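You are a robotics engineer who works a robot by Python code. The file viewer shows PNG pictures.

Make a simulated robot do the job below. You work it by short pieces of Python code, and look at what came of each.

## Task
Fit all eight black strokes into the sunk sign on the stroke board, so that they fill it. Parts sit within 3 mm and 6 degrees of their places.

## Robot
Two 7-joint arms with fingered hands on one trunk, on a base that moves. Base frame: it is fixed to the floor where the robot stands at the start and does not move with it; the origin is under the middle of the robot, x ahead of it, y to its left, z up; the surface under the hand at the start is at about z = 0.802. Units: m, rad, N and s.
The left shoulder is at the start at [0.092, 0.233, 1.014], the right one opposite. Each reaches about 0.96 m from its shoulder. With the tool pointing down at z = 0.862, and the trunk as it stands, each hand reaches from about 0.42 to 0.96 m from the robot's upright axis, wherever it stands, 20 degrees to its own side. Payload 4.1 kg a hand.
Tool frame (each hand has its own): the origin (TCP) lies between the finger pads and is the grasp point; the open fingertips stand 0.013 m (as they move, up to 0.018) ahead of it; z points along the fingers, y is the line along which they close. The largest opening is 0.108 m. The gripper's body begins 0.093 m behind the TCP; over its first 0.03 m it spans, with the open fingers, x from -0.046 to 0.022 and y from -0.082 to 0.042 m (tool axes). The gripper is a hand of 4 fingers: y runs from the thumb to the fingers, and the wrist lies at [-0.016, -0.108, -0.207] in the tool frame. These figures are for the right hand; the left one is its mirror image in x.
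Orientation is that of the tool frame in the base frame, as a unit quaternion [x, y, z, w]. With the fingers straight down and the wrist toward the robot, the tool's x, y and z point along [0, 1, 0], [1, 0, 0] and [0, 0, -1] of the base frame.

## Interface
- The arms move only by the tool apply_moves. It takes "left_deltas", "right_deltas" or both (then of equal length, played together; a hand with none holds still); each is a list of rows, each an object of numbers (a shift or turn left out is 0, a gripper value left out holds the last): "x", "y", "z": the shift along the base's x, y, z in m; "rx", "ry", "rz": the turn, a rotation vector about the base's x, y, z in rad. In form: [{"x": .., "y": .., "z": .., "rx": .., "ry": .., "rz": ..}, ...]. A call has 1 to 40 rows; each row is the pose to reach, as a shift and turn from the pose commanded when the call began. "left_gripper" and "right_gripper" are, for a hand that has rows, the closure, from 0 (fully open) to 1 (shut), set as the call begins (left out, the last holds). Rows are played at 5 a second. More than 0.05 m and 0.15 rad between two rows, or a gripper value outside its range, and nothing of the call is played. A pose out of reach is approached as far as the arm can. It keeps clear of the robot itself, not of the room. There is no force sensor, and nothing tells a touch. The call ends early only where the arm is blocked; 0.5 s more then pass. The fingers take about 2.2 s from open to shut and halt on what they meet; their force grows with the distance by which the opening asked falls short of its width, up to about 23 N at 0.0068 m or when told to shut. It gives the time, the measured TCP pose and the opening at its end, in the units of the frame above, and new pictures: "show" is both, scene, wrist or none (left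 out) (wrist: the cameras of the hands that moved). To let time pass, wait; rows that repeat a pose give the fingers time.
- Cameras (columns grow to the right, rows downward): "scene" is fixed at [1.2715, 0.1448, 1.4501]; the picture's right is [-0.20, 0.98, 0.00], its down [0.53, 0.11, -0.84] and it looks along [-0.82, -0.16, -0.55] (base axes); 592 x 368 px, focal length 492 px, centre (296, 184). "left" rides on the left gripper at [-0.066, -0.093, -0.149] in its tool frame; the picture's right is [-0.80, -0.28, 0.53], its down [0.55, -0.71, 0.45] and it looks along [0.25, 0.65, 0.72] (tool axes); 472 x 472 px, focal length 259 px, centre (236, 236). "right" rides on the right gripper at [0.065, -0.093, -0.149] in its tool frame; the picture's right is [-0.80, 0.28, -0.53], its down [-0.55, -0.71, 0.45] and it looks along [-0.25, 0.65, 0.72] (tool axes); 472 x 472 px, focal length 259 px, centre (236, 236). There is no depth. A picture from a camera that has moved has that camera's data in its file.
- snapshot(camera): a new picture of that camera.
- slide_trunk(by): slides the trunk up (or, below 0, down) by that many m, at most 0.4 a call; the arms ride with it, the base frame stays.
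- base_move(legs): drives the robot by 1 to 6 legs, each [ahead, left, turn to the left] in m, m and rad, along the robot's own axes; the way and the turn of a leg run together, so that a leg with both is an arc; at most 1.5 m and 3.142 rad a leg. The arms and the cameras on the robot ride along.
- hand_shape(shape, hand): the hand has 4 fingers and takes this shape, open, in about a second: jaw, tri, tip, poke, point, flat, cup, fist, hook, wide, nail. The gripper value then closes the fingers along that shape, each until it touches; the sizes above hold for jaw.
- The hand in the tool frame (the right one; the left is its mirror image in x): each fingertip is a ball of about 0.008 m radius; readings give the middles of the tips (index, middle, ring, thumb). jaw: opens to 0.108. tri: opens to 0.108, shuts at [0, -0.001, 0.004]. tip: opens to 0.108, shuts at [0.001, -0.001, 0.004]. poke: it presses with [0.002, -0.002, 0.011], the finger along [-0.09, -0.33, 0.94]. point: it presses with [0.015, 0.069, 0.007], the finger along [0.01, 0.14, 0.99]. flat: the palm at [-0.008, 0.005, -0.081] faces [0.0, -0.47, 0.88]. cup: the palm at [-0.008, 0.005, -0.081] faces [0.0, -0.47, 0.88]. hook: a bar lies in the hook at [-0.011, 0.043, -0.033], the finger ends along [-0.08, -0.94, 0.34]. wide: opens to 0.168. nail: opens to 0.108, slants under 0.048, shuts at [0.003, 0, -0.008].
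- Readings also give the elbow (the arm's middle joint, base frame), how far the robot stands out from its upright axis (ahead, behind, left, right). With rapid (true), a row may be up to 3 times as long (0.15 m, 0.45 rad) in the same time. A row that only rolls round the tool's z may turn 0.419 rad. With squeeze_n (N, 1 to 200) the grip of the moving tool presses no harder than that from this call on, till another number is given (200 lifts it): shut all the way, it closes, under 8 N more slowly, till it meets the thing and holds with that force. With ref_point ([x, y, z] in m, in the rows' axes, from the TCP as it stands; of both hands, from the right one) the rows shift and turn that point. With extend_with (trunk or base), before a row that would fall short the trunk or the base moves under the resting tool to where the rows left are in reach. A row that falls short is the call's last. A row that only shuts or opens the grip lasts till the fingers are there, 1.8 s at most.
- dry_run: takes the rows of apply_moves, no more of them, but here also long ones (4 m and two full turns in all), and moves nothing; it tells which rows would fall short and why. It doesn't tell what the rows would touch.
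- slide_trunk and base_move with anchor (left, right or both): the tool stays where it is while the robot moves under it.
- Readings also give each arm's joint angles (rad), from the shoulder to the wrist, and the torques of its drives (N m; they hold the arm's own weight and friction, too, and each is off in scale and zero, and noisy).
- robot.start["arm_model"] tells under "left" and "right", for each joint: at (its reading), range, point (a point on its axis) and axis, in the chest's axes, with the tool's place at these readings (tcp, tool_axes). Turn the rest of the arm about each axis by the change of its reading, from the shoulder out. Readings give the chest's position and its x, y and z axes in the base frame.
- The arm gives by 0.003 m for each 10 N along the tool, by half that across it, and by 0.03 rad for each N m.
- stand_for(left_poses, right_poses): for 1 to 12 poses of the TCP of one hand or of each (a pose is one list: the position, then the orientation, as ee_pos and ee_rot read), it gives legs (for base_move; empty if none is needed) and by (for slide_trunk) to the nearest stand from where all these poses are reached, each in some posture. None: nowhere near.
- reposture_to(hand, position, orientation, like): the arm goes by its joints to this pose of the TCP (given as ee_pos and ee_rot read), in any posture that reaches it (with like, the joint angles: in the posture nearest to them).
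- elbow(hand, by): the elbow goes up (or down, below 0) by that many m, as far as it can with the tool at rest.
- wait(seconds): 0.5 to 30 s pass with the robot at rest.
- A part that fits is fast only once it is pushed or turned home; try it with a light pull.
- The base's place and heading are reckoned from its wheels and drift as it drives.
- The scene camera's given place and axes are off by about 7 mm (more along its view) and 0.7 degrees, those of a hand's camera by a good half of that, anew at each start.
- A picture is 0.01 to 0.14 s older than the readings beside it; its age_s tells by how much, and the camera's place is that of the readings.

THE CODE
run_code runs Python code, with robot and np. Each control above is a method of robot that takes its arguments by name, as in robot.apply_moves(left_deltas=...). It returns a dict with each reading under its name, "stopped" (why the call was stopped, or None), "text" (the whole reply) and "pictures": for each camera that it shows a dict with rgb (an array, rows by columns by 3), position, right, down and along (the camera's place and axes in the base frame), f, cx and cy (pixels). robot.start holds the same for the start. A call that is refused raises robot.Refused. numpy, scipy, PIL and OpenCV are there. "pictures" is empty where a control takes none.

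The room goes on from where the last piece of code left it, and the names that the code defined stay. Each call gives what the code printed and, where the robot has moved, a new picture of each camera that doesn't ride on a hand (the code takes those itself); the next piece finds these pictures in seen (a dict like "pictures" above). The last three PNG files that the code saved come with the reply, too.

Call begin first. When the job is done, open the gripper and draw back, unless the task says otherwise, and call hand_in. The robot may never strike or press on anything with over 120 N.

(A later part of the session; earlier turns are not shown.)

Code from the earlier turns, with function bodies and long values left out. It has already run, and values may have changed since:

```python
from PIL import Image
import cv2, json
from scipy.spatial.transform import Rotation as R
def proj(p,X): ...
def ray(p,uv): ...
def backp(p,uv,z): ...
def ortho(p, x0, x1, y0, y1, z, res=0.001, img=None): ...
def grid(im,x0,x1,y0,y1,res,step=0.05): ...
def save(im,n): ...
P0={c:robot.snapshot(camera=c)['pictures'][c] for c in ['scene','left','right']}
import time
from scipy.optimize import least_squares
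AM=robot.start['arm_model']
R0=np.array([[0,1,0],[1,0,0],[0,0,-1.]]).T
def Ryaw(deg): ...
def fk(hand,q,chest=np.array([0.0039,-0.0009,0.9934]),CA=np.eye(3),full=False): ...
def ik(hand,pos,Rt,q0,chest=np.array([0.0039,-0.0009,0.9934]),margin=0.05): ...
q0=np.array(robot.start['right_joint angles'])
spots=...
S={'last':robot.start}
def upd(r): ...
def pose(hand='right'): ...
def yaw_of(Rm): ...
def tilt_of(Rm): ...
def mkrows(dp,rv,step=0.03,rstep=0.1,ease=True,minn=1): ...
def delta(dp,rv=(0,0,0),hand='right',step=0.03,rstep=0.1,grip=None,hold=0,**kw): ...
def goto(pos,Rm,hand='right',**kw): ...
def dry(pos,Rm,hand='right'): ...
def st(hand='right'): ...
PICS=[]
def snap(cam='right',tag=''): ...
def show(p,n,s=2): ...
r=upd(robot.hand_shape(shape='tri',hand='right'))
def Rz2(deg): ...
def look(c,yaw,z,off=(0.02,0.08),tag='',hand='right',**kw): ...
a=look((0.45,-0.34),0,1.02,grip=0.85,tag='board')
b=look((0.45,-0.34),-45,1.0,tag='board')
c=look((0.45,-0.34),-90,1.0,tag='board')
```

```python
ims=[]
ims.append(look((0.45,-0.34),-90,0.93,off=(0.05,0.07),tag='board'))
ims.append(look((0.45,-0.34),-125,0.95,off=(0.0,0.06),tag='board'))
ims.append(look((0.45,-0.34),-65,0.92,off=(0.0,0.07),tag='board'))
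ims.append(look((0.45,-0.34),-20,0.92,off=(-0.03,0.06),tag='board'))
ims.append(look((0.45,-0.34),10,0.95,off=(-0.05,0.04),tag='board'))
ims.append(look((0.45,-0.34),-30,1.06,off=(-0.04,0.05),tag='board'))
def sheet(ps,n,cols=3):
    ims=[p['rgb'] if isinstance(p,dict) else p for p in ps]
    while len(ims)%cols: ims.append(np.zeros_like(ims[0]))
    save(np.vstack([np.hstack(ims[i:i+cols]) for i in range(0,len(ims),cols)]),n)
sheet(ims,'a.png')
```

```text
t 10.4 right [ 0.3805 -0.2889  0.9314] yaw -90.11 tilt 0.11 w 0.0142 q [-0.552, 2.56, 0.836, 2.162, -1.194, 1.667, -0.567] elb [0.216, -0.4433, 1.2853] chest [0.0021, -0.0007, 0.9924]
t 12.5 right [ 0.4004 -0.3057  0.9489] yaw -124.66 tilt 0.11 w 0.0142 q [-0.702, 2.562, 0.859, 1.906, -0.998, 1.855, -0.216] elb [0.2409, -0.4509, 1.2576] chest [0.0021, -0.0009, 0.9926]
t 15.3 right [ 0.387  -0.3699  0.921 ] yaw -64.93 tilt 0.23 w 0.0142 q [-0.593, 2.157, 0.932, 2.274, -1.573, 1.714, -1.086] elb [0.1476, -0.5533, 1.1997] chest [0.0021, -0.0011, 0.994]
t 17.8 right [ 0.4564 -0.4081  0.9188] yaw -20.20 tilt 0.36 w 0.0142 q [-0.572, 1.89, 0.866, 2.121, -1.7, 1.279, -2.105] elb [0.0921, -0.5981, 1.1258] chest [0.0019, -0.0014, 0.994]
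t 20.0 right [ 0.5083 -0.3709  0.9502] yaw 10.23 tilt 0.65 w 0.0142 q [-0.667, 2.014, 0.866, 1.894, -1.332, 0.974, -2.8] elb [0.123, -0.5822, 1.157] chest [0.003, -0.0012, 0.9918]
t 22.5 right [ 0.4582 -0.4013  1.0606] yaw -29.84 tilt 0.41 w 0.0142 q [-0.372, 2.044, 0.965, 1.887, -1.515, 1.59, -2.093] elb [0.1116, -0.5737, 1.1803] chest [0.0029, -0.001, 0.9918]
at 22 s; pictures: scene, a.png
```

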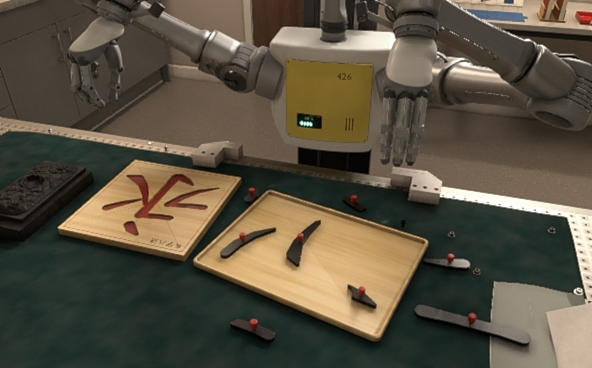

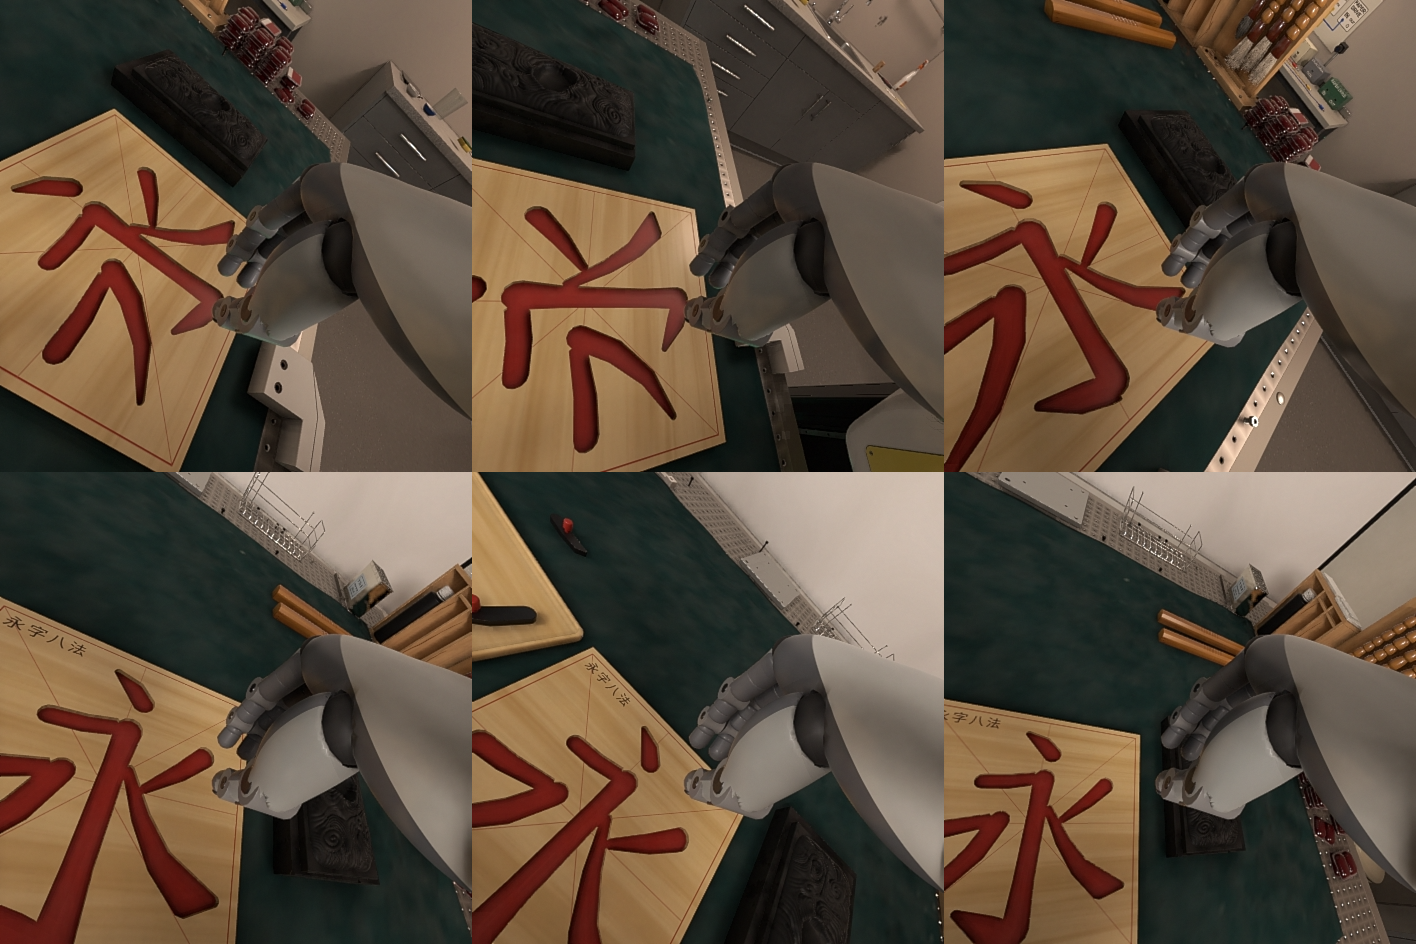

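```python
p=PICS[0]
CAMT={}
def camtool(cam):
    ts=[];Rs=[]
    for p in PICS:
        if p['cam']==cam:
            ts.append(p['tR'].T@(p['position']-p['tp'])); Rs.append(p['tR'].T@np.array([p['right'],p['down'],p['along']]).T)
    return np.array(ts),R.from_matrix(Rs)
ts,Rs=camtool('right'); print(np.round(ts,4)); print(np.round((Rs*Rs.mean().inv()).as_rotvec(),4))
CAMT['right']=(ts.mean(0),Rs.mean().as_matrix())
def camlook(target,yaw,tiltx,dist,uv=(130,300),hand='right',tilty=0):
    Rt=Ryaw(yaw)@R.from_euler('xy',[tiltx,tilty],degrees=True).as_matrix()
    tc,Rc=CAMT[hand]; d=Rt@Rc@np.array([(uv[0]-236)/258.9,(uv[1]-236)/258.9,1]); d/=np.linalg.norm(d)
    cp=np.array(target)-dist*d
    return cp-Rt@tc,Rt,d
for yaw,tx in [(-20,20),(-20,-20),(-70,20)]:
    pos,Rt,d=camlook([0.45,-0.34,0.82],yaw,tx,0.33); print(pos,d,dry(pos,Rt)['text'][:200])
```

```text
[[ 0.0656 -0.0918 -0.1498]
 [ 0.0661 -0.0932 -0.1487]
 [ 0.0659 -0.0936 -0.1499]
 [ 0.0659 -0.0932 -0.1493]
 [ 0.0667 -0.0935 -0.1497]
 [ 0.0654 -0.0929 -0.1487]
 [ 0.0666 -0.0907 -0.1498]
 [ 0.0655 -0.0921 -0.1496]
 [ 0.0657 -0.0923 -0.1487]]
[[ 0.0004 -0.0005 -0.0004]
 [ 0.0008 -0.0006 -0.0019]
 [ 0.0004  0.0001 -0.0013]
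 [ 0.0025  0.0008  0.0002]
 [-0.0001 -0.0003  0.0011]
 [-0.0006  0.0005  0.0022]
 [ 0.0007 -0.0007 -0.0013]
 [-0.0036 -0.0001  0.002 ]
 [-0.0006  0.0007 -0.0005]]
[ 0.4728605  -0.40022601  0.97747366] [-0.03533997 -0.04249825 -0.99847132] every row is in reach
right fingertips at the last pose, as now bent (base frame): [[0.488, -0.397, 0.967], [0.483, -0.414, 0.968], [0.476, -0.431, 1.036], [0.457, -0.395, 0.98]]
[ 0.36849161 -0.36223884  0.96768056] [ 0.57186474 -0.26350269 -0.77687647] right hand would fall short: row 6 (row 6: joint 4 at its end (1 is at the shoulder); short by 0.01 m and 0.035 rad; the last pose is in reach with the trunk moved by -0.05 m; with extend_with the rob
[ 0.41855865 -0.39622469  0.97747366] [-5.52716397e-02 -2.45361890e-04 -9.98471324e-01] every row is in reach
right fingertips at the last pose, as now bent (base frame): [[0.431, -0.406, 0.967], [0.415, -0.413, 0.968], [0.398, -0.418, 1.036], [0.413, -0.381, 0.98]]
at 22 s; pictures: scene
```

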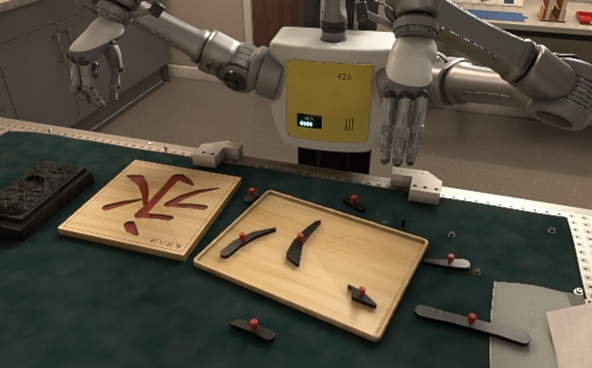

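```python
def rel(p): 
    return np.round(p['tR'].T@(p['position']-p['tp']),4), np.round(R.from_matrix(p['tR'].T@np.array([p['right'],p['down'],p['along']]).T@CAMT['right'][1].T).as_rotvec(),4)
ims=[]
for yaw,tx,d in [(-20,20,0.36),(-70,20,0.33)]:
    pos,Rt,_=camlook([0.45,-0.34,0.82],yaw,tx,d,uv=(130,250))
    goto(pos,Rt); st(); p=snap('right','tmp'); print(rel(p),p['position'],pos)
    for k in range(2):
        upd(robot.wait(seconds=0.7)); st(); p=snap('right','tmp'); print(rel(p),p['position'])
    p['tag']='board'; ims.append(p)
sheet(ims,'a.png',2)
```

```text
t 23.9 right [ 0.4134 -0.4161  1.0043] yaw -20.43 tilt 19.91 w 0.0142 q [-0.447, 1.958, 0.876, 1.831, -1.299, 1.63, -2.374] elb [0.1044, -0.5864, 1.1481] chest [0.0028, -0.0014, 0.9918]
(array([ 0.0659, -0.0925, -0.1477]), array([-0.0006, -0.0012, -0.0006])) [ 0.4022 -0.341   1.1744] [ 0.41287952 -0.41381275  1.00472048]
t 24.6 right [ 0.4135 -0.4159  1.0046] yaw -20.43 tilt 19.72 w 0.0142 q [-0.447, 1.958, 0.876, 1.829, -1.3, 1.632, -2.374] elb [0.1044, -0.5864, 1.1481] chest [0.0028, -0.0012, 0.9918]
(array([ 0.0658, -0.0921, -0.1481]), array([ 0.002,  0.   , -0.   ])) [ 0.4023 -0.3405  1.1747]
t 25.3 right [ 0.4135 -0.4159  1.0047] yaw -20.43 tilt 19.72 w 0.0142 q [-0.447, 1.958, 0.876, 1.831, -1.3, 1.632, -2.374] elb [0.1044, -0.5864, 1.1481] chest [0.0028, -0.0012, 0.9918]
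(array([ 0.0658, -0.0921, -0.148 ]), array([ 0.0018, -0.    , -0.0001])) [ 0.4023 -0.3405  1.1747]
t 27.9 right [ 0.3708 -0.3617  0.9757] yaw -69.75 tilt 20.23 w 0.0142 q [-0.524, 2.021, 0.969, 2.068, -1.279, 1.789, -1.262] elb [0.115, -0.5803, 1.1703] chest [0.0024, -0.0003, 0.9935]
(array([ 0.0658, -0.0953, -0.1475]), array([-0.0024,  0.0022,  0.0021])) [ 0.419  -0.303   1.1472] [ 0.37215585 -0.36211795  0.97499195]
t 28.6 right [ 0.371  -0.3618  0.9757] yaw -69.87 tilt 20.23 w 0.0142 q [-0.524, 2.021, 0.969, 2.066, -1.279, 1.789, -1.264] elb [0.115, -0.5803, 1.1703] chest [0.0024, -0.0003, 0.9935]
(array([ 0.0657, -0.0954, -0.1475]), array([-0.002 ,  0.0005, -0.001 ])) [ 0.4192 -0.3031  1.1472]
t 29.3 right [ 0.371  -0.3618  0.9757] yaw -69.87 tilt 20.23 w 0.0142 q [-0.524, 2.021, 0.969, 2.066, -1.279, 1.789, -1.264] elb [0.115, -0.5803, 1.1703] chest [0.0024, -0.0003, 0.9935]
(array([ 0.0657, -0.0954, -0.1475]), array([-0.002 ,  0.0006, -0.0011])) [ 0.4192 -0.3031  1.1472]
at 29 s; pictures: scene, a.png
```

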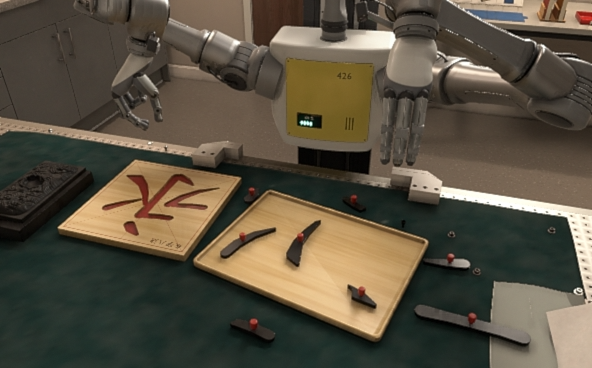

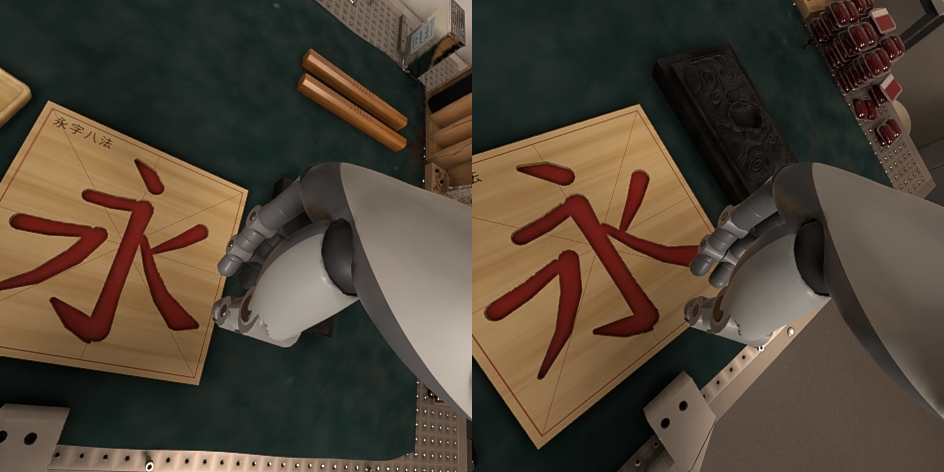

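```python
HM=np.ones((472,472),np.uint8)
cv2.fillPoly(HM,[np.array([(472,196),(345,155),(300,160),(290,182),(245,200),(218,240),(208,272),(228,290),(205,302),(206,330),(280,355),(305,352),(345,315),(420,385),(472,432)])],0)
BP=[p for p in PICS if p['tag']=='board']
def cpose(p): return np.array(p['position']),R.from_matrix(np.array([p['right'],p['down'],p['along']]).T).as_matrix()
def withpose(p,t,Rm):
    q=dict(p); q['position']=t; q['right'],q['down'],q['along']=Rm.T; return q
BX=(0.27,0.65,-0.53,-0.15)
sheet([ortho(p,*BX,0.822,0.001,img=p['rgb']*HM[...,None]) for p in BP],'a.png',4)
```

```text
at 29 s; pictures: a.png
```

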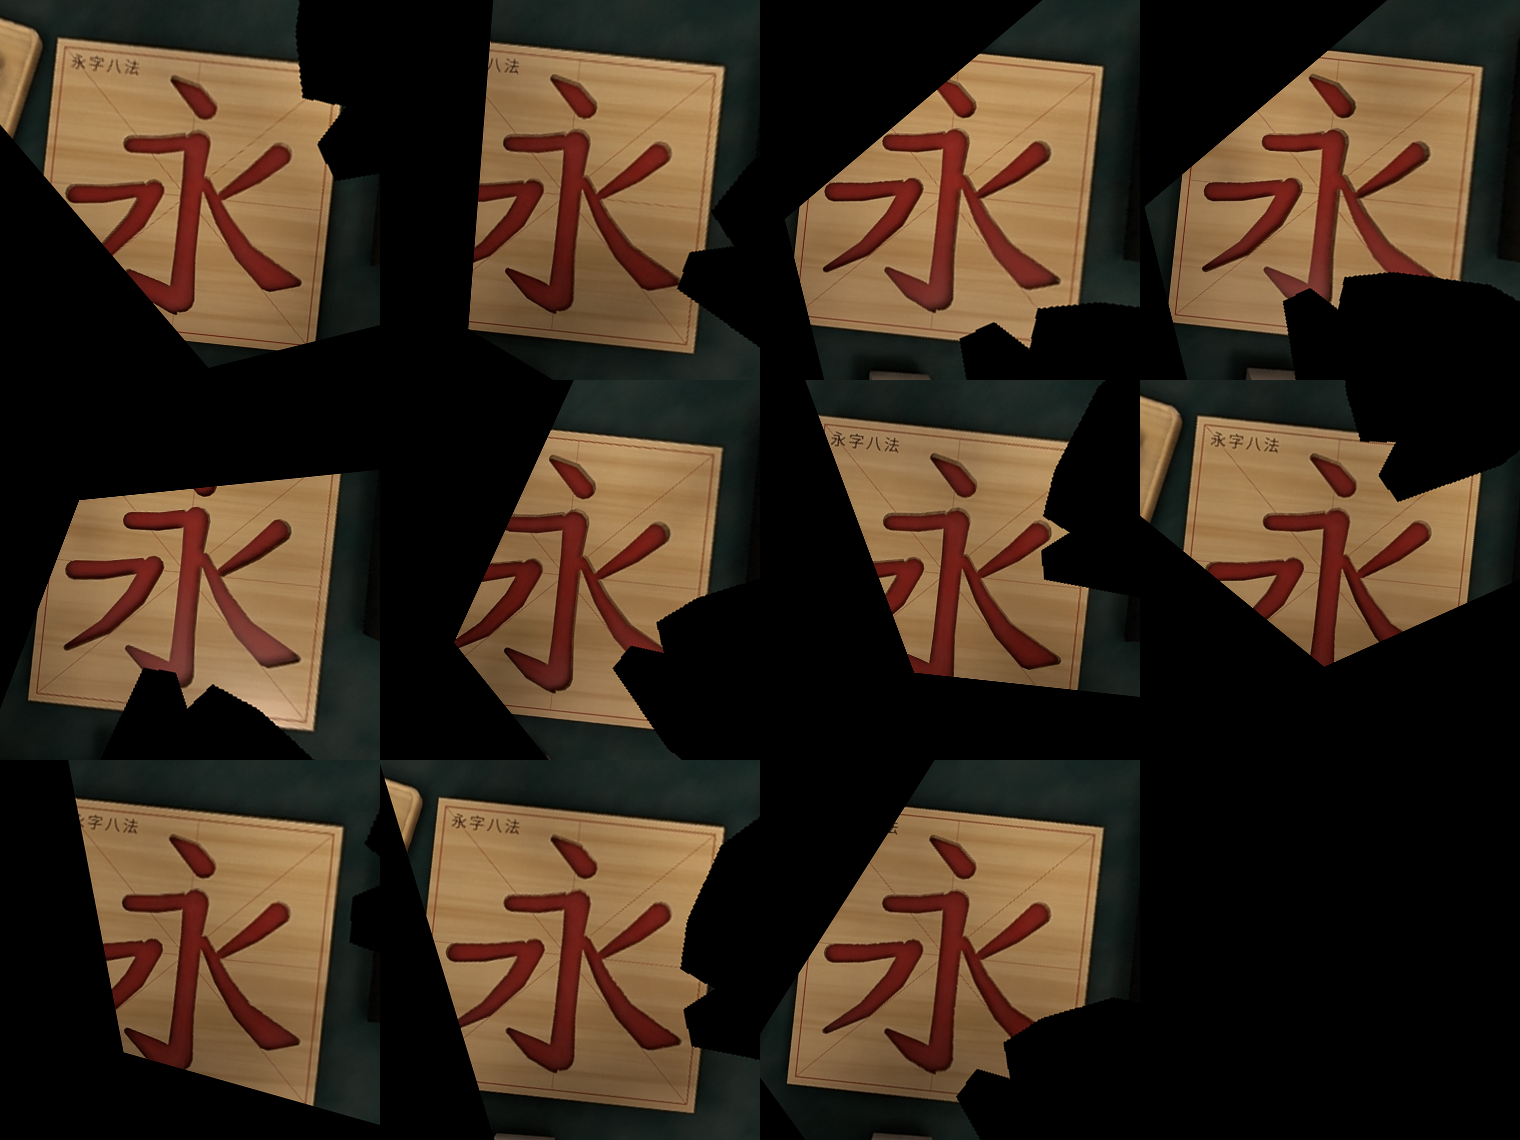

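```python
RES=0.0006
def gridpts(x0,x1,y0,y1,res):
    xs=np.arange(x1,x0,-res)-res/2; ys=np.arange(y1,y0,-res)-res/2
    return np.meshgrid(xs,ys,indexing='ij')
GX,GY=gridpts(*BX,RES)
def Hof(p,z):
    t,Rm=cpose(p); K=np.array([[p['f'],0,p['cx']],[0,p['f'],p['cy']],[0,0,1]])
    return K@Rm.T@np.array([[1,0,-t[0]],[0,1,-t[1]],[0,0,z-t[2]]])
def applyH(H,xy):
    v=xy@H[:,:2].T+H[:,2]; return v[...,:2]/v[...,2:]
def warpH(img,H,interp=cv2.INTER_CUBIC,G=None):
    uv=(applyH(H,np.stack([GX,GY],-1) if G is None else G)-0.5).astype(np.float32)
    return cv2.remap(img,uv[...,0],uv[...,1],interp)
def feat(p,H,sig,hm=HM,withslots=False):
    im=warpH(p['rgb'].astype(np.float32),H)
    m=hm.copy(); m[:2]=0;m[-2:]=0;m[:,:2]=0;m[:,-2:]=0
    m=warpH(m,H,cv2.INTER_NEAREST)>0
    L=np.log(np.clip(im[...,1],0,255)+40)
    if not withslots:
        red=((im[...,0]>1.75*im[...,1])&(im[...,0]>40)).astype(np.uint8); red=cv2.morphologyEx(red,cv2.MORPH_OPEN,np.ones((5,5)))
        m&=cv2.dilate(red,cv2.getStructuringElement(cv2.MORPH_ELLIPSE,(19,19)))==0
    mf=m.astype(np.float32)
    def g(s): return cv2.GaussianBlur(L*mf,(0,0),s)/(cv2.GaussianBlur(mf,(0,0),s)+1e-4)
    F=g(sig)-g(sig*3)
    m=cv2.erode(m.astype(np.uint8),np.ones((7,7)))>0
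    return F,m
bc=np.array([0.452,-0.340]); 
uvb=(np.stack([GX,GY],-1)-bc)@Rz2(-5.8)
inb=(np.abs(uvb)<0.150).all(-1)
def alignH(p,H,T,W,sig,its=4,**kw):
    for it in range(its):
        F,m=feat(p,H,sig,**kw); m=m&W
        gy_,gx_=np.gradient((F+T)/2); dX=-gy_/RES; dY=-gx_/RES
        x=(GX-bc[0])[m]/0.1;y=(GY-bc[1])[m]/0.1;a=dX[m];b=dY[m]
        J=np.stack([a,b,a*x,a*y,b*x,b*y,-(a*x+b*y)*x,-(a*x+b*y)*y,-T[m]],1); e=(T-F)[m]
        w=1/np.sqrt(1+(e/0.01)**2); w=w/np.sqrt(1+(a*a+b*b)/15.**2)
        d=np.linalg.lstsq(J*w[:,None],e*w,rcond=None)[0]/0.1
        A=np.array([[1+d[2],d[3],d[0]],[d[4],1+d[5],d[1]],[d[6],d[7],1]])
        N=np.array([[10,0,-10*bc[0]],[0,10,-10*bc[1]],[0,0,1]])
        H=H@np.linalg.inv(N)@A@N
    return H,m,np.std(e)
Hs=[Hof(p,0.822) for p in BP]
t0=time.time()
for sig,ws in [(4,True),(3,True),(2.5,False),(2,False),(1.6,False),(1.6,False),(1.6,False)]:
    FM=[feat(p,H,sig,withslots=ws) for p,H in zip(BP,Hs)]
    sm=sum(F*m for F,m in FM); n=sum(m*1. for F,m in FM); out=[];Ms=[]
    T=sm/np.maximum(n,1)
    for i,p in enumerate(BP):
        Hs[i],m,s=alignH(p,Hs[i],T,(n>=3)&inb,sig,its=3,withslots=ws); out.append(s);Ms.append(m)
    print(sig,np.round(out,4),time.time()-t0)
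save(np.clip(128+T*1500,0,255).astype(np.uint8),'a.png')
```

```text
4 [0.0199 0.0142 0.0172 0.0208 0.0272 0.0152 0.0156 0.0143 0.0137 0.0162
 0.0165] 8.130515813827515
3 [0.017  0.0124 0.0134 0.0182 0.0226 0.0135 0.0132 0.0111 0.0112 0.0123
 0.0117] 16.230799436569214
2.5 [0.0109 0.0074 0.0077 0.0094 0.0082 0.008  0.0063 0.0057 0.0072 0.0076
 0.0077] 21.97943925857544
2 [0.0103 0.0077 0.0075 0.0089 0.0077 0.0078 0.0071 0.0065 0.0082 0.007
 0.0075] 26.86894154548645
1.6 [0.0109 0.0088 0.0079 0.0093 0.0083 0.0083 0.0081 0.0083 0.0097 0.0071
 0.0081] 31.57498812675476
1.6 [0.0109 0.0088 0.0079 0.0093 0.0084 0.0083 0.008  0.0084 0.0098 0.0072
 0.0082] 36.2309672832489
1.6 [0.0108 0.0088 0.0079 0.0093 0.0085 0.0083 0.008  0.0085 0.0098 0.0072
 0.0082] 40.87556505203247
at 29 s; pictures: a.png
```

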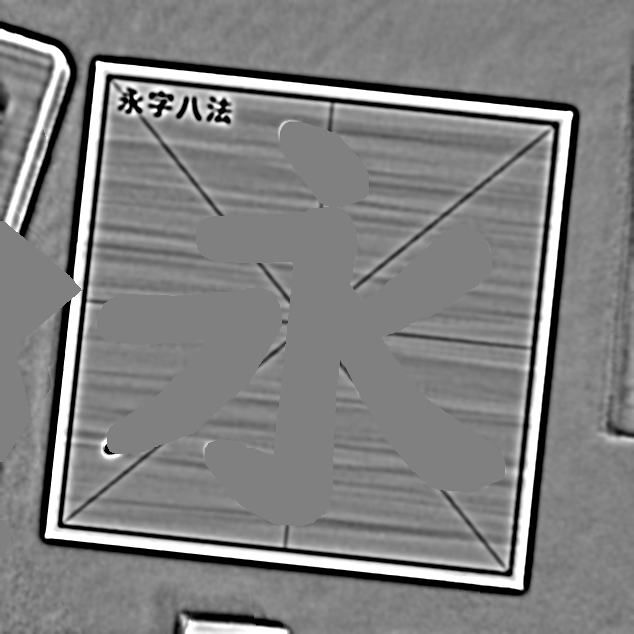

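```python
obs=[]
for i,p in enumerate(BP):
    m=Ms[i][::25,::25]; xy=np.stack([GX[::25,::25][m],GY[::25,::25][m]],1); obs.append((xy,applyH(Hs[i],xy)))
Nn=np.array([[10,0,-10*bc[0]],[0,10,-10*bc[1]],[0,0,1]])
def unpack(x):
    d=x[:8]; A=np.linalg.inv(Nn)@np.array([[1+d[2],d[3],d[0]],[d[4],1+d[5],d[1]],[d[6],d[7],1]])@Nn
    return A,x[8],x[9:12],x[12:15],x[15],x[16],x[17:].reshape(-1,6)
def basepose(p,src):
    if src=='cam': return cpose(p)
    return p['tp']+p['tR']@CAMT['right'][0],p['tR']@CAMT['right'][1]
def resid(x,src,sp=0.0007,sr=0.002,free=False):
    A,z,dt,dr,df,k1,E=unpack(x); out=[]
    for i,p in enumerate(BP):
        t,Rm=basepose(p,src); t=t+Rm@dt+E[i,:3]; Rm=R.from_rotvec(E[i,3:]).as_matrix()@Rm@R.from_rotvec(dr).as_matrix()
        xy=applyH(A,obs[i][0]); P=(np.c_[xy,np.full(len(xy),z)]-t)@Rm; n=P[:,:2]/P[:,2:]
        uv=236+258.9*(1+df)*n*(1+k1*(n**2).sum(1,keepdims=True))
        out.append((uv-obs[i][1]).ravel()/0.3)
    out+= [(E[:,:3]/sp).ravel(),(E[:,3:]/sr).ravel(),dt/0.004,dr/0.007,[df/(0.02 if free else 1e-5),k1/(0.05 if free else 1e-5)]]
    return np.concatenate(out)
SOL={}
for src,free in [('cam',False),('tool',False),('cam',True)]:
    x=np.zeros(17+6*len(BP)); x[8]=0.822
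    s=least_squares(resid,x,args=(src,0.0007,0.002,free),x_scale=1e-3); A,z,dt,dr,df,k1,E=unpack(s.x); SOL[src,free]=s
    sd=np.sqrt(np.diag(np.linalg.inv(s.jac.T@s.jac)))
    print(src,free,'cost',s.cost,'z',z,'dt',dt,'dr',dr,df,k1,'sd',np.round(sd[8:17],4)); print(np.round(E*1000,1)); print('px rms',np.std(s.fun[:-80])*0.3)
```

```text
cam False cost 17.39126051554564 z 0.8211171719329954 dt [ 0.00124145 -0.00086539 -0.00077799] dr [ 0.00067388 -0.00087282 -0.00220492] 4.4931734158663595e-07 -6.583705437141153e-07 sd [0.0018 0.001  0.0007 0.0013 0.002  0.0017 0.0028 0.     0.    ]
[[ 0.9  0.2  0.2 -0.3  0.7 -1.2]
 [ 0.4  0.6 -0.1 -0.3  0.6 -0.3]
 [-0.2  0.1  0.1 -0.3 -1.1 -0.3]
 [ 0.  -0.  -0.2 -1.   0.4  1.4]
 [-0.6  0.6 -0.  -1.4  0.5  0.6]
 [ 0.2 -0.4  0.   0.  -1.  -0.1]
 [-0.7  0.1 -0.5 -0.5  1.5  0.4]
 [-0.8 -0.2 -0.3 -0.5  1.3 -0.3]
 [ 0.3 -0.4 -0.  -1.1  0.  -0.3]
 [-0.5 -0.1  1.   0.9 -0.4 -0. ]
 [ 0.9 -0.5 -0.2  0.3 -0.2 -0.1]]
px rms 0.01954798048795394
tool False cost 22.999922845707765 z 0.8171158265085269 dt [2.66754112e-05 1.51077779e-03 2.17014737e-03] dr [ 0.00120958 -0.0014154  -0.00334656] 4.25305100359896e-07 -5.821338095347728e-07 sd [0.0018 0.001  0.0007 0.0013 0.002  0.0017 0.0028 0.     0.    ]
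[[ 0.7  0.   0.9 -0.7  1.  -0.8]
 [-0.2  1.  -0.4  0.   1.8  1.4]
 [-0.2  0.3  0.8 -0.2 -1.2  0.9]
 [-0.1 -0.  -0.1  1.1 -0.2  1.1]
 [ 0.3 -0.2  0.5 -1.8  0.6 -0.5]
 [-0.5 -0.7 -0.5 -0.4 -1.6 -2.4]
 [ 0.5  0.2  0.  -1.   1.8  1.8]
 [-1.  -0.2  0.2  0.3 -1.1 -2.3]
 [ 0.3 -0.6 -0.3 -0.9 -0.4  0.1]
 [ 0.  -0.4 -0.4  0.9  1.1  0. ]
 [ 0.2  0.6 -0.9 -0.9 -0.8  0.7]]
px rms 0.0204507401637405
cam True cost 14.788672453067521 z 0.8210123587170683 dt [ 0.001186   -0.00069731 -0.0008839 ] dr [ 0.00088524 -0.00150567 -0.00188219] 0.0010509864628919035 -7.450194905688714e-05 sd [0.0018 0.001  0.0007 0.0013 0.002  0.0017 0.0028 0.0008 0.0004]
[[ 0.9  0.1  0.1 -0.   0.  -1.1]
 [ 0.3  0.6 -0.1 -0.1  0.4 -0.3]
 [-0.2  0.1  0.2  0.2 -1.  -0.3]
 [ 0.   0.  -0.1 -0.7  0.8  1.3]
 [-0.6  0.6  0.1 -0.5  0.9  0.4]
 [ 0.2 -0.4  0.   0.2 -1.  -0. ]
 [-0.7  0.2 -0.6 -0.4  1.2  0.4]
 [-0.8 -0.1 -0.3 -0.3  0.8 -0.4]
 [ 0.3 -0.6 -0.  -0.6 -0.1 -0.4]
 [-0.5 -0.   1.   0.9 -0.9  0.1]
 [ 1.  -0.5 -0.2  0.6  0.   0.1]]
px rms 0.01716076555844189
at 29 s; pictures: none, as the robot has not moved
```

```python
def basepose(p,src):
    if src=='cam': return cpose(p)
    t2,R2=p['tp']+p['tR']@CAMT['right'][0],p['tR']@CAMT['right'][1]
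    if src=='tool': return t2,R2
    t1,R1=cpose(p); return 0.6*t1+0.4*t2,R.from_matrix([R1,R2]).mean([0.6,0.4]).as_matrix()
x=np.zeros(17+6*len(BP)); x[8]=0.822
s=least_squares(resid,x,args=('both',0.0005,0.001,False),x_scale=1e-3); A,ZB,DT,DR,df,k1,E=unpack(s.x)
print(s.cost,ZB,DT,DR,np.round(np.sqrt(np.diag(np.linalg.inv(s.jac.T@s.jac)))[8:15],4)); print(np.round(E*1000,1))
def cal(p):
    t,Rm=basepose(p,'both'); return withpose(p,t+Rm@DT,Rm@R.from_rotvec(DR).as_matrix())
BPc=[]
for i,p in enumerate(BP):
    t,Rm=cpose(cal(p)); BPc.append(withpose(p,t+E[i,:3],R.from_rotvec(E[i,3:]).as_matrix()@Rm))
SX=(0.315,0.595,-0.475,-0.195); SR=0.00025
st_=[];ms=[]
for p in BPc:
    st_.append(ortho(p,*SX,ZB,SR).astype(np.float32)); ms.append(ortho(p,*SX,ZB,SR,img=cv2.erode(np.pad(HM[2:-2,2:-2],2),np.ones((3,3))))>0)
st_=np.array(st_);ms=np.array(ms)
mean=(st_*ms[...,None]).sum(0)/np.maximum(ms.sum(0),1)[...,None]
save(np.clip(mean*1.3,0,255).astype(np.uint8),'a.png')
save(np.clip(st_[6]*1.3,0,255).astype(np.uint8),'b.png')
```

```text
24.712161788538385 0.8196472604542883 [0.00088801 0.00011043 0.00033384] [ 0.00178226 -0.00196921 -0.00374474] [0.0013 0.0007 0.0006 0.001  0.0014 0.0012 0.0019]
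[[ 0.7  0.   0.3 -0.3  0.1 -0.9]
 [ 0.1  0.6 -0.2  0.1  0.7  0.4]
 [-0.1  0.2  0.4 -0.  -0.8  0.1]
 [-0.1  0.  -0.1  0.1  0.3  1.2]
 [-0.2  0.2  0.3 -0.9  0.5  0. ]
 [ 0.  -0.5 -0.2 -0.1 -1.  -1. ]
 [-0.2  0.2 -0.4 -0.5  1.2  1. ]
 [-0.8 -0.1 -0.1  0.1  0.3 -1.1]
 [ 0.3 -0.5 -0.1 -0.7 -0.3 -0.2]
 [-0.3 -0.1  0.4  0.5  0.1  0.1]
 [ 0.6 -0.  -0.5  0.  -0.2  0.3]]
at 29 s; pictures: a.png, b.png
```

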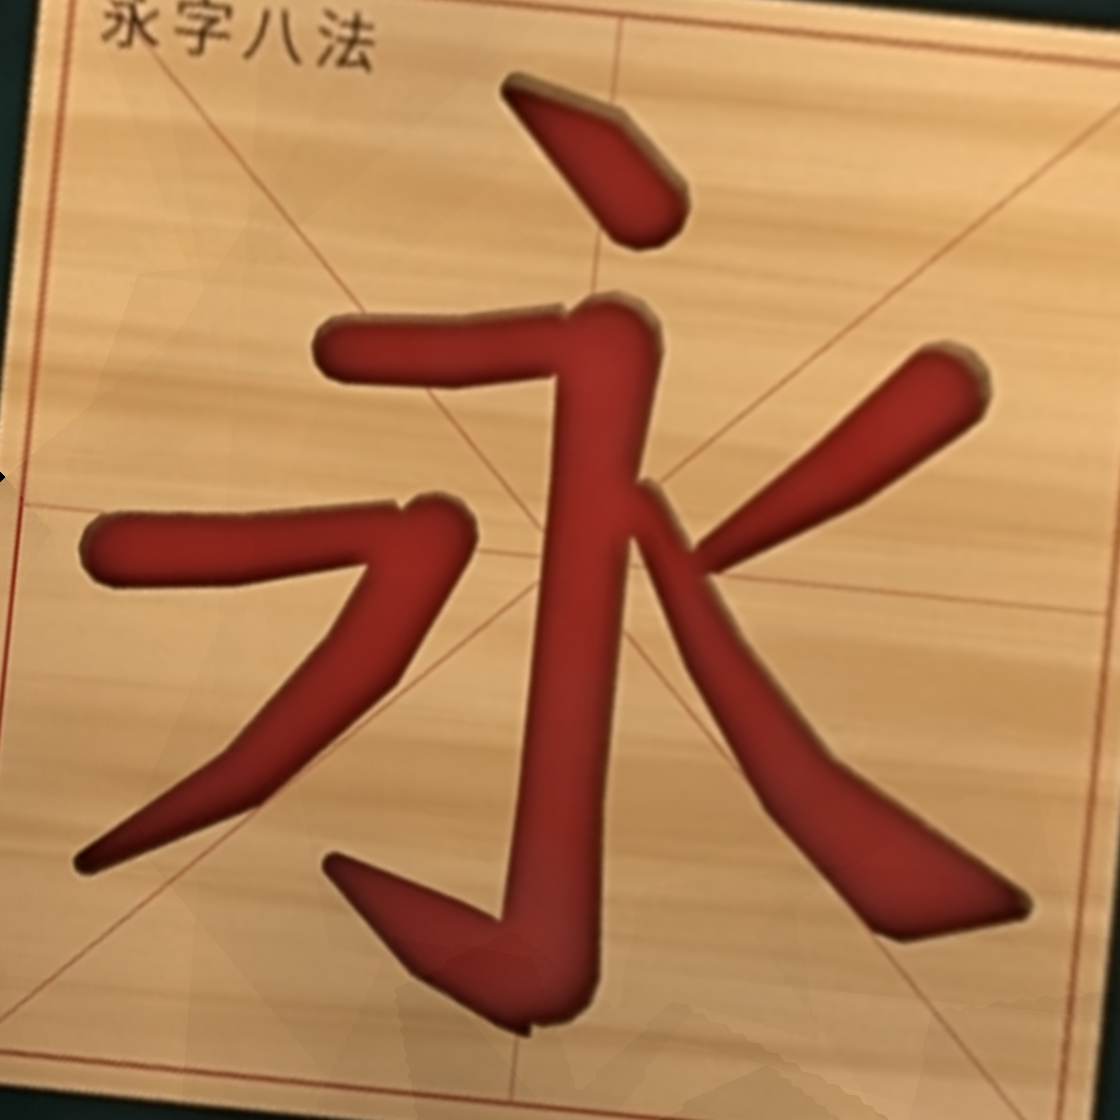

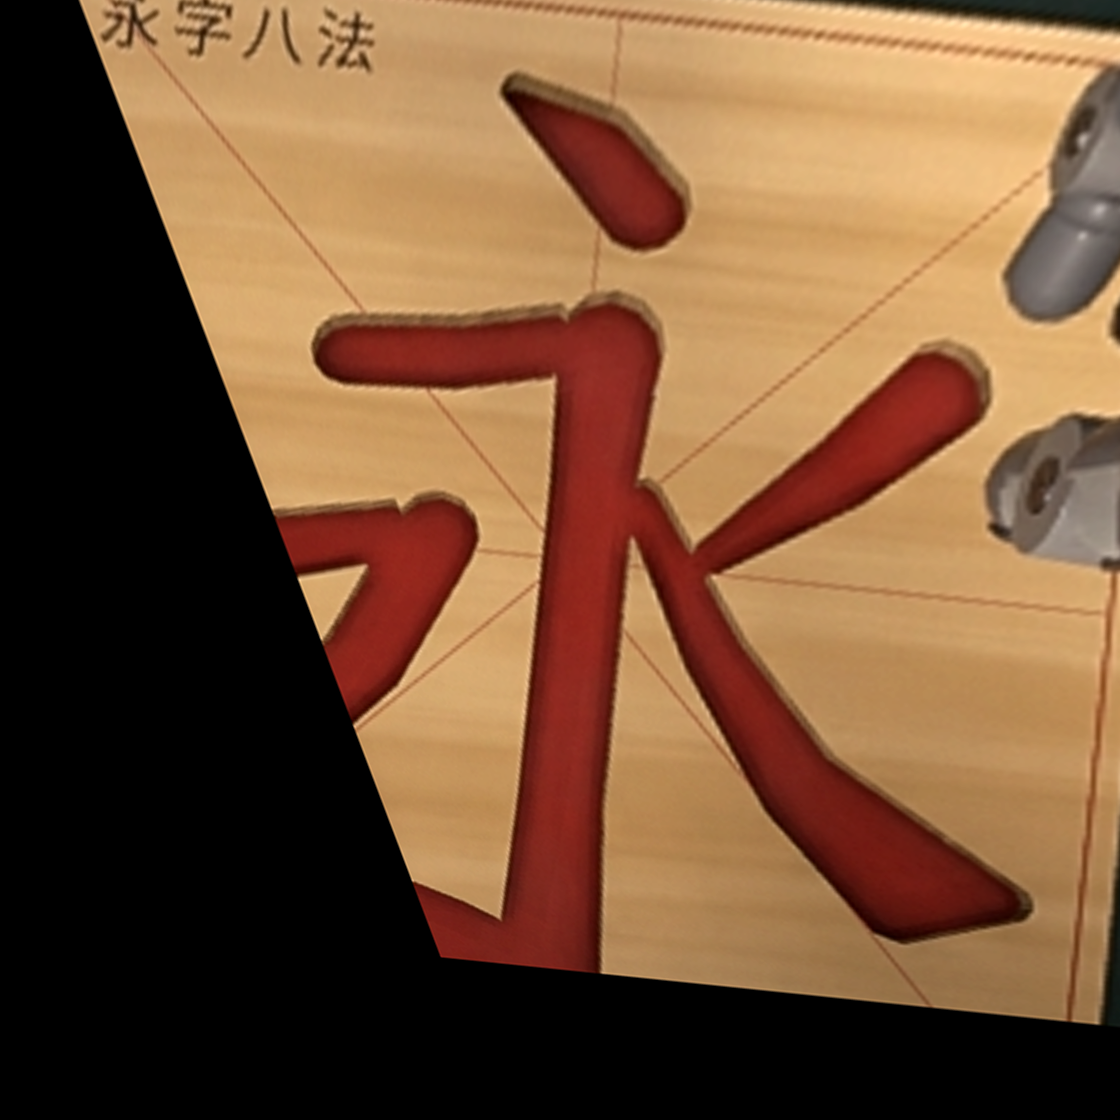

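```python
print(dry([0.56,0.25,1.10],Ryaw(50),'left')['text'][:300])
goto([0.56,0.25,1.10],Ryaw(50),'left'); st('left'); show(snap('left'),'a.png')
```

```text
every row is in reach
left fingertips at the last pose, as now bent (base frame): [[0.605, 0.292, 1.096], [0.591, 0.305, 1.096], [0.577, 0.316, 1.1], [0.514, 0.209, 1.098]]
t 32.5 left [0.5587 0.2507 1.0979] yaw 49.87 tilt 0.26 w 0.1076 q [2.122, 1.239, -1.44, 2.07, 1.674, -1.936, 2.019] elb [0.3012, 0.467, 1.2388] chest [0.0032, -0.0013, 0.9939]
at 33 s; pictures: scene, a.png
```

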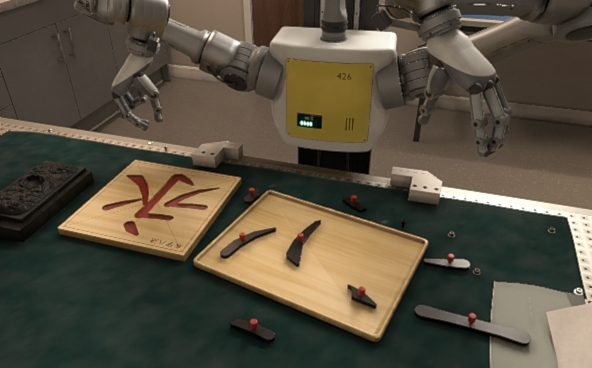

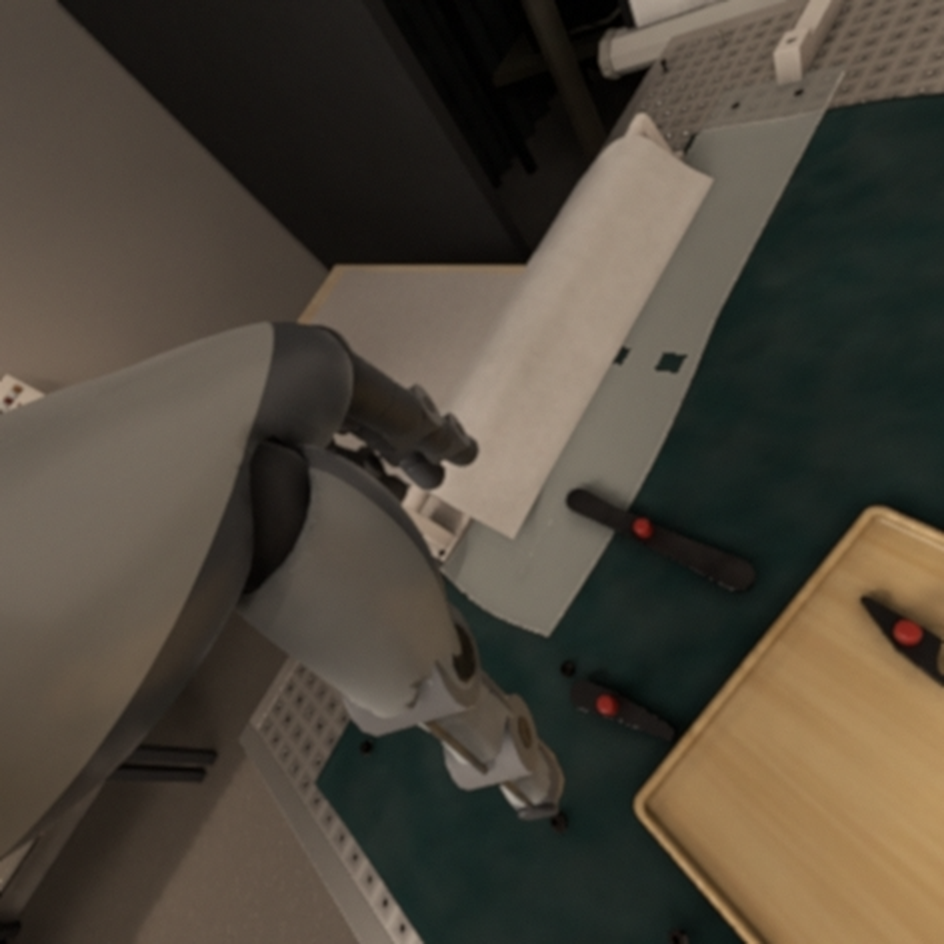

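```python
t=dry([0.42,0.58,1.10],Ryaw(45),'left')['text']; print(t[:200])
if t.startswith('every'): goto([0.42,0.58,1.10],Ryaw(45),'left'); st('left')
def settle(s=0.5): return upd(robot.wait(seconds=s))
def view(target,yaw,tx,d,uv=(130,290),tag='',zmin=0.885,ty=0):
    pos,Rt,_=camlook(target,yaw,tx,d,uv=uv,tilty=ty)
    assert pos[2]>zmin,pos
    t=dry(pos,Rt)['text']
    if not t.startswith('every'): print(t[:400]); return None
    goto(pos,Rt); settle(); st(); return snap('right',tag)
ims=[]
ims.append(view([0.54,-0.11,0.81],-40,15,0.27,tag='lue'))
ims.append(view([0.54,-0.11,0.81],10,0,0.27,tag='lue'))
ims.append(view([0.51,0.0,0.81],10,15,0.27,tag='na'))
ims.append(view([0.51,0.0,0.81],-40,0,0.27,tag='na'))
sheet([cv2.resize(p['rgb'],None,fx=1.5,fy=1.5,interpolation=cv2.INTER_CUBIC) for p in ims if p],'a.png',2)
```

```text
every row is in reach
left fingertips at the last pose, as now bent (base frame): [[0.47, 0.617, 1.098], [0.457, 0.631, 1.098], [0.444, 0.644, 1.102], [0.372, 0.542, 1.1]]
t 36.3 left [0.4211 0.58   1.1019] yaw 45.18 tilt 0.11 w 0.1076 q [2.183, 2.047, -1.55, 2.105, 1.477, -1.801, 1.15] elb [0.058, 0.6029, 1.12] chest [0.0016, 0.0011, 0.992]
right hand would fall short: row 8, 9 (row 8: joint 1, 2 at its end (1 is at the shoulder); short by 0.027 m and 0.052 rad; another posture of the arm reaches the last pose; with extend_with the robot looks for a place from which the rows are in reach)
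right fingertips at the last pose, as now bent (base frame): [[0.539, -0.171, 0.9], [0.529, -0.186, 0.901], [0.512, -0.195, 0.969], [0.51, -0.158, 
t 41.2 right [ 0.5491 -0.1655  0.9119] yaw 10.07 tilt 0.23 w 0.0142 q [-0.878, 2.55, 1.08, 1.915, -1.508, 0.827, -2.162] elb [0.2624, -0.4575, 1.233] chest [0.0017, 0.0006, 0.9921]
right hand would fall short: row 2, 3, 4, 5 (row 2: joint 1, 2 at its end (1 is at the shoulder); short by 0.019 m and 0.035 rad; another posture of the arm reaches the last pose; with extend_with the robot looks for a place from which the rows are in reach)
right fingertips at the last pose, as now bent (base frame): [[0.555, -0.042, 0.902], [0.56, -0.059, 0.903], [0.556, -0.078, 0.971], [0.527, 
right hand would fall short: row 3, 4, 5, 6, 7, 8, 9 (row 3: joint 1, 2 at its end (1 is at the shoulder); short by 0.02 m and 0.122 rad; another posture of the arm reaches the last pose; with extend_with the robot looks for a place from which the rows are in reach)
right fingertips at the last pose, as now bent (base frame): [[0.489, -0.046, 0.908], [0.478, -0.061, 0.91], [0.448, -0.059, 0.974],
at 41 s; pictures: scene, a.png
```

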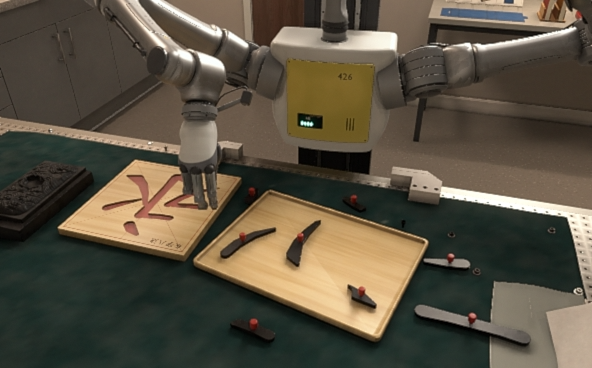

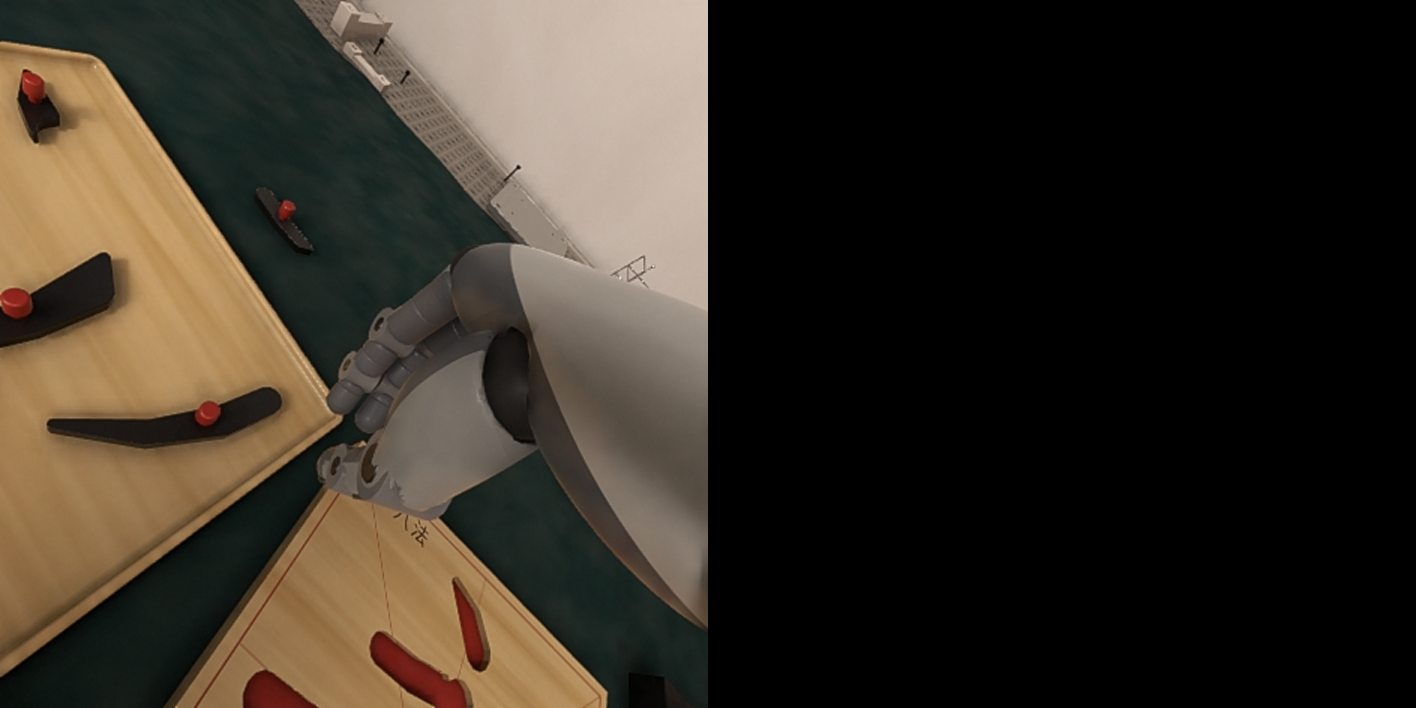

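```python
RG=np.array(AM['right']['range'])
def marg(q): return np.minimum(q-RG[:,0],RG[:,1]-q)
def bestik(pos,Rt,n=25,hand='right',ch=np.array([0.002,0,0.9925]),seed=0):
    rng=np.random.default_rng(seed); out=[]
    for k in range(n):
        q,e=ik(hand,np.array(pos),Rt,rng.uniform(RG[:,0],RG[:,1]),ch,margin=0.03)
        if e<1e-3:
            el=fk(hand,q,ch,full=True)[2][3]; out.append((marg(q).min(),q,el))
    out.sort(key=lambda a:-a[0]); return out
np.set_printoptions(precision=4,suppress=True,linewidth=160)
for n,pos,yaw in [('lue',(0.54,-0.11,0.83),0),('na',(0.51,0,0.83),20),('F',(0.42,-0.27,0.84),-10),('H',(0.40,-0.39,0.84),-110)]:
    print(n)
    for m,q,el in bestik(pos,Ryaw(yaw),40)[:12]: print('  %.2f'%m,np.round(q,2),np.round(el,2))
```

```text
lue
  0.40 [ 1.35  0.97 -1.02  2.11 -2.09  1.59 -1.78] [ 0.4  -0.46  1.03]
  0.20 [ 1.13  0.84 -0.71  2.12 -2.22  1.81 -1.94] [ 0.4  -0.44  0.94]
  0.18 [ 1.11  0.83 -0.69  2.12 -2.22  1.82 -1.95] [ 0.4  -0.44  0.94]
  0.09 [ 2.32  0.86 -2.47  2.42  0.76 -0.78  2.31] [ 0.34 -0.34  1.29]
  0.08 [ 1.22  0.94 -1.11  2.44  0.88 -1.72  1.65] [ 0.4  -0.46  0.98]
  0.06 [ 2.35  0.83 -2.51  2.41  0.74 -0.74  2.35] [ 0.34 -0.33  1.29]
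  0.05 [ 1.    0.76 -0.84  2.42  0.78 -1.95  1.46] [ 0.4  -0.43  0.88]
  0.04 [ 0.99  0.71 -0.51  2.13 -2.34  1.97 -2.09] [ 0.4  -0.42  0.88]
  0.03 [ 0.98  0.74 -0.82  2.41  0.76 -1.97  1.44] [ 0.4  -0.42  0.87]
  0.03 [ 2.37  0.82 -2.54  2.41  0.72 -0.72  2.37] [ 0.34 -0.33  1.3 ]
  0.03 [ 2.37  0.82 -2.54  2.41  0.72 -0.72  2.37] [ 0.34 -0.33  1.3 ]
na
  0.47 [ 2.27  0.69 -2.07  2.04 -1.87  0.69 -1.49] [ 0.37 -0.28  1.28]
  0.45 [ 1.46  0.78 -1.11  2.07 -2.07  1.46 -1.9 ] [ 0.44 -0.38  1.04]
  0.15 [ 2.38  0.65 -2.41  2.36  0.61 -0.6   2.35] [ 0.35 -0.26  1.3 ]
  0.13 [ 2.4   0.63 -2.44  2.35  0.58 -0.57  2.39] [ 0.35 -0.25  1.3 ]
  0.12 [ 1.07  0.55 -0.91  2.38  0.77 -1.88  1.3 ] [ 0.43 -0.35  0.87]
  0.12 [ 1.29  0.73 -1.15  2.4   0.87 -1.64  1.49] [ 0.44 -0.39  0.96]
  0.06 [ 1.02  0.45 -0.54  2.09 -2.39  1.95 -2.3 ] [ 0.43 -0.33  0.85]
  0.05 [ 2.73  0.15 -2.5   2.16 -2.81  0.25 -0.02] [ 0.25 -0.05  1.33]
  0.04 [ 1.01  0.43 -0.51  2.1  -2.41  1.97 -2.33] [ 0.42 -0.32  0.84]
  0.04 [ 2.46  0.57 -2.53  2.33  0.46 -0.49  2.54] [ 0.34 -0.23  1.32]
  0.03 [ 1.    0.46 -0.83  2.36  0.7  -1.97  1.2 ] [ 0.42 -0.33  0.84]
  0.03 [ 1.    0.46 -0.83  2.36  0.7  -1.98  1.2 ] [ 0.42 -0.33  0.83]
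F
  0.11 [-0.51  2.41  0.6   2.4  -1.86  0.88 -1.49] [ 0.18 -0.49  1.25]
  0.03 [-0.4   2.54  0.43  2.41 -1.87  0.74 -1.41] [ 0.18 -0.45  1.29]
  0.03 [-0.4   2.54  0.43  2.41 -1.87  0.74 -1.41] [ 0.18 -0.45  1.29]
H
  0.31 [ 2.13  1.42 -2.24  2.14 -1.47  1.69 -0.33] [ 0.26 -0.52  1.2 ]
  0.24 [ 2.01  1.46 -2.08  2.15 -1.49  1.77 -0.32] [ 0.26 -0.54  1.18]
  0.15 [ 1.84  1.49 -1.87  2.15 -1.52  1.86 -0.31] [ 0.26 -0.55  1.16]
  0.11 [ 2.28  1.35 -2.45  2.14 -1.43  1.57 -0.35] [ 0.26 -0.5   1.24]
  0.06 [ 0.99 -0.34  0.8   2.14 -1.66 -1.88  0.5 ] [ 0.37 -0.08  0.79]
  0.06 [ 0.99 -0.35  0.8   2.14 -1.66 -1.87  0.5 ] [ 0.37 -0.08  0.79]
  0.05 [ 2.24 -0.35  2.51  2.19 -2.26 -0.74  1.  ] [0.35 0.03 1.13]
  0.05 [ 1.64  1.5  -1.61  2.15 -1.54  1.96 -0.31] [ 0.26 -0.56  1.13]
  0.04 [ 0.93 -0.29  0.71  2.14 -1.63 -1.96  0.49] [ 0.37 -0.1   0.77]
  0.04 [ 1.61  1.5  -1.57  2.15 -1.55  1.97 -0.31] [ 0.26 -0.56  1.12]
  0.03 [ 2.22 -0.37  2.47  2.18 -2.22 -0.76  0.96] [0.35 0.03 1.12]
  0.03 [ 1.02 -0.37  0.85  2.14 -1.68 -1.83  0.51] [ 0.37 -0.07  0.8 ]
at 41 s; pictures: none, as the robot has not moved
```

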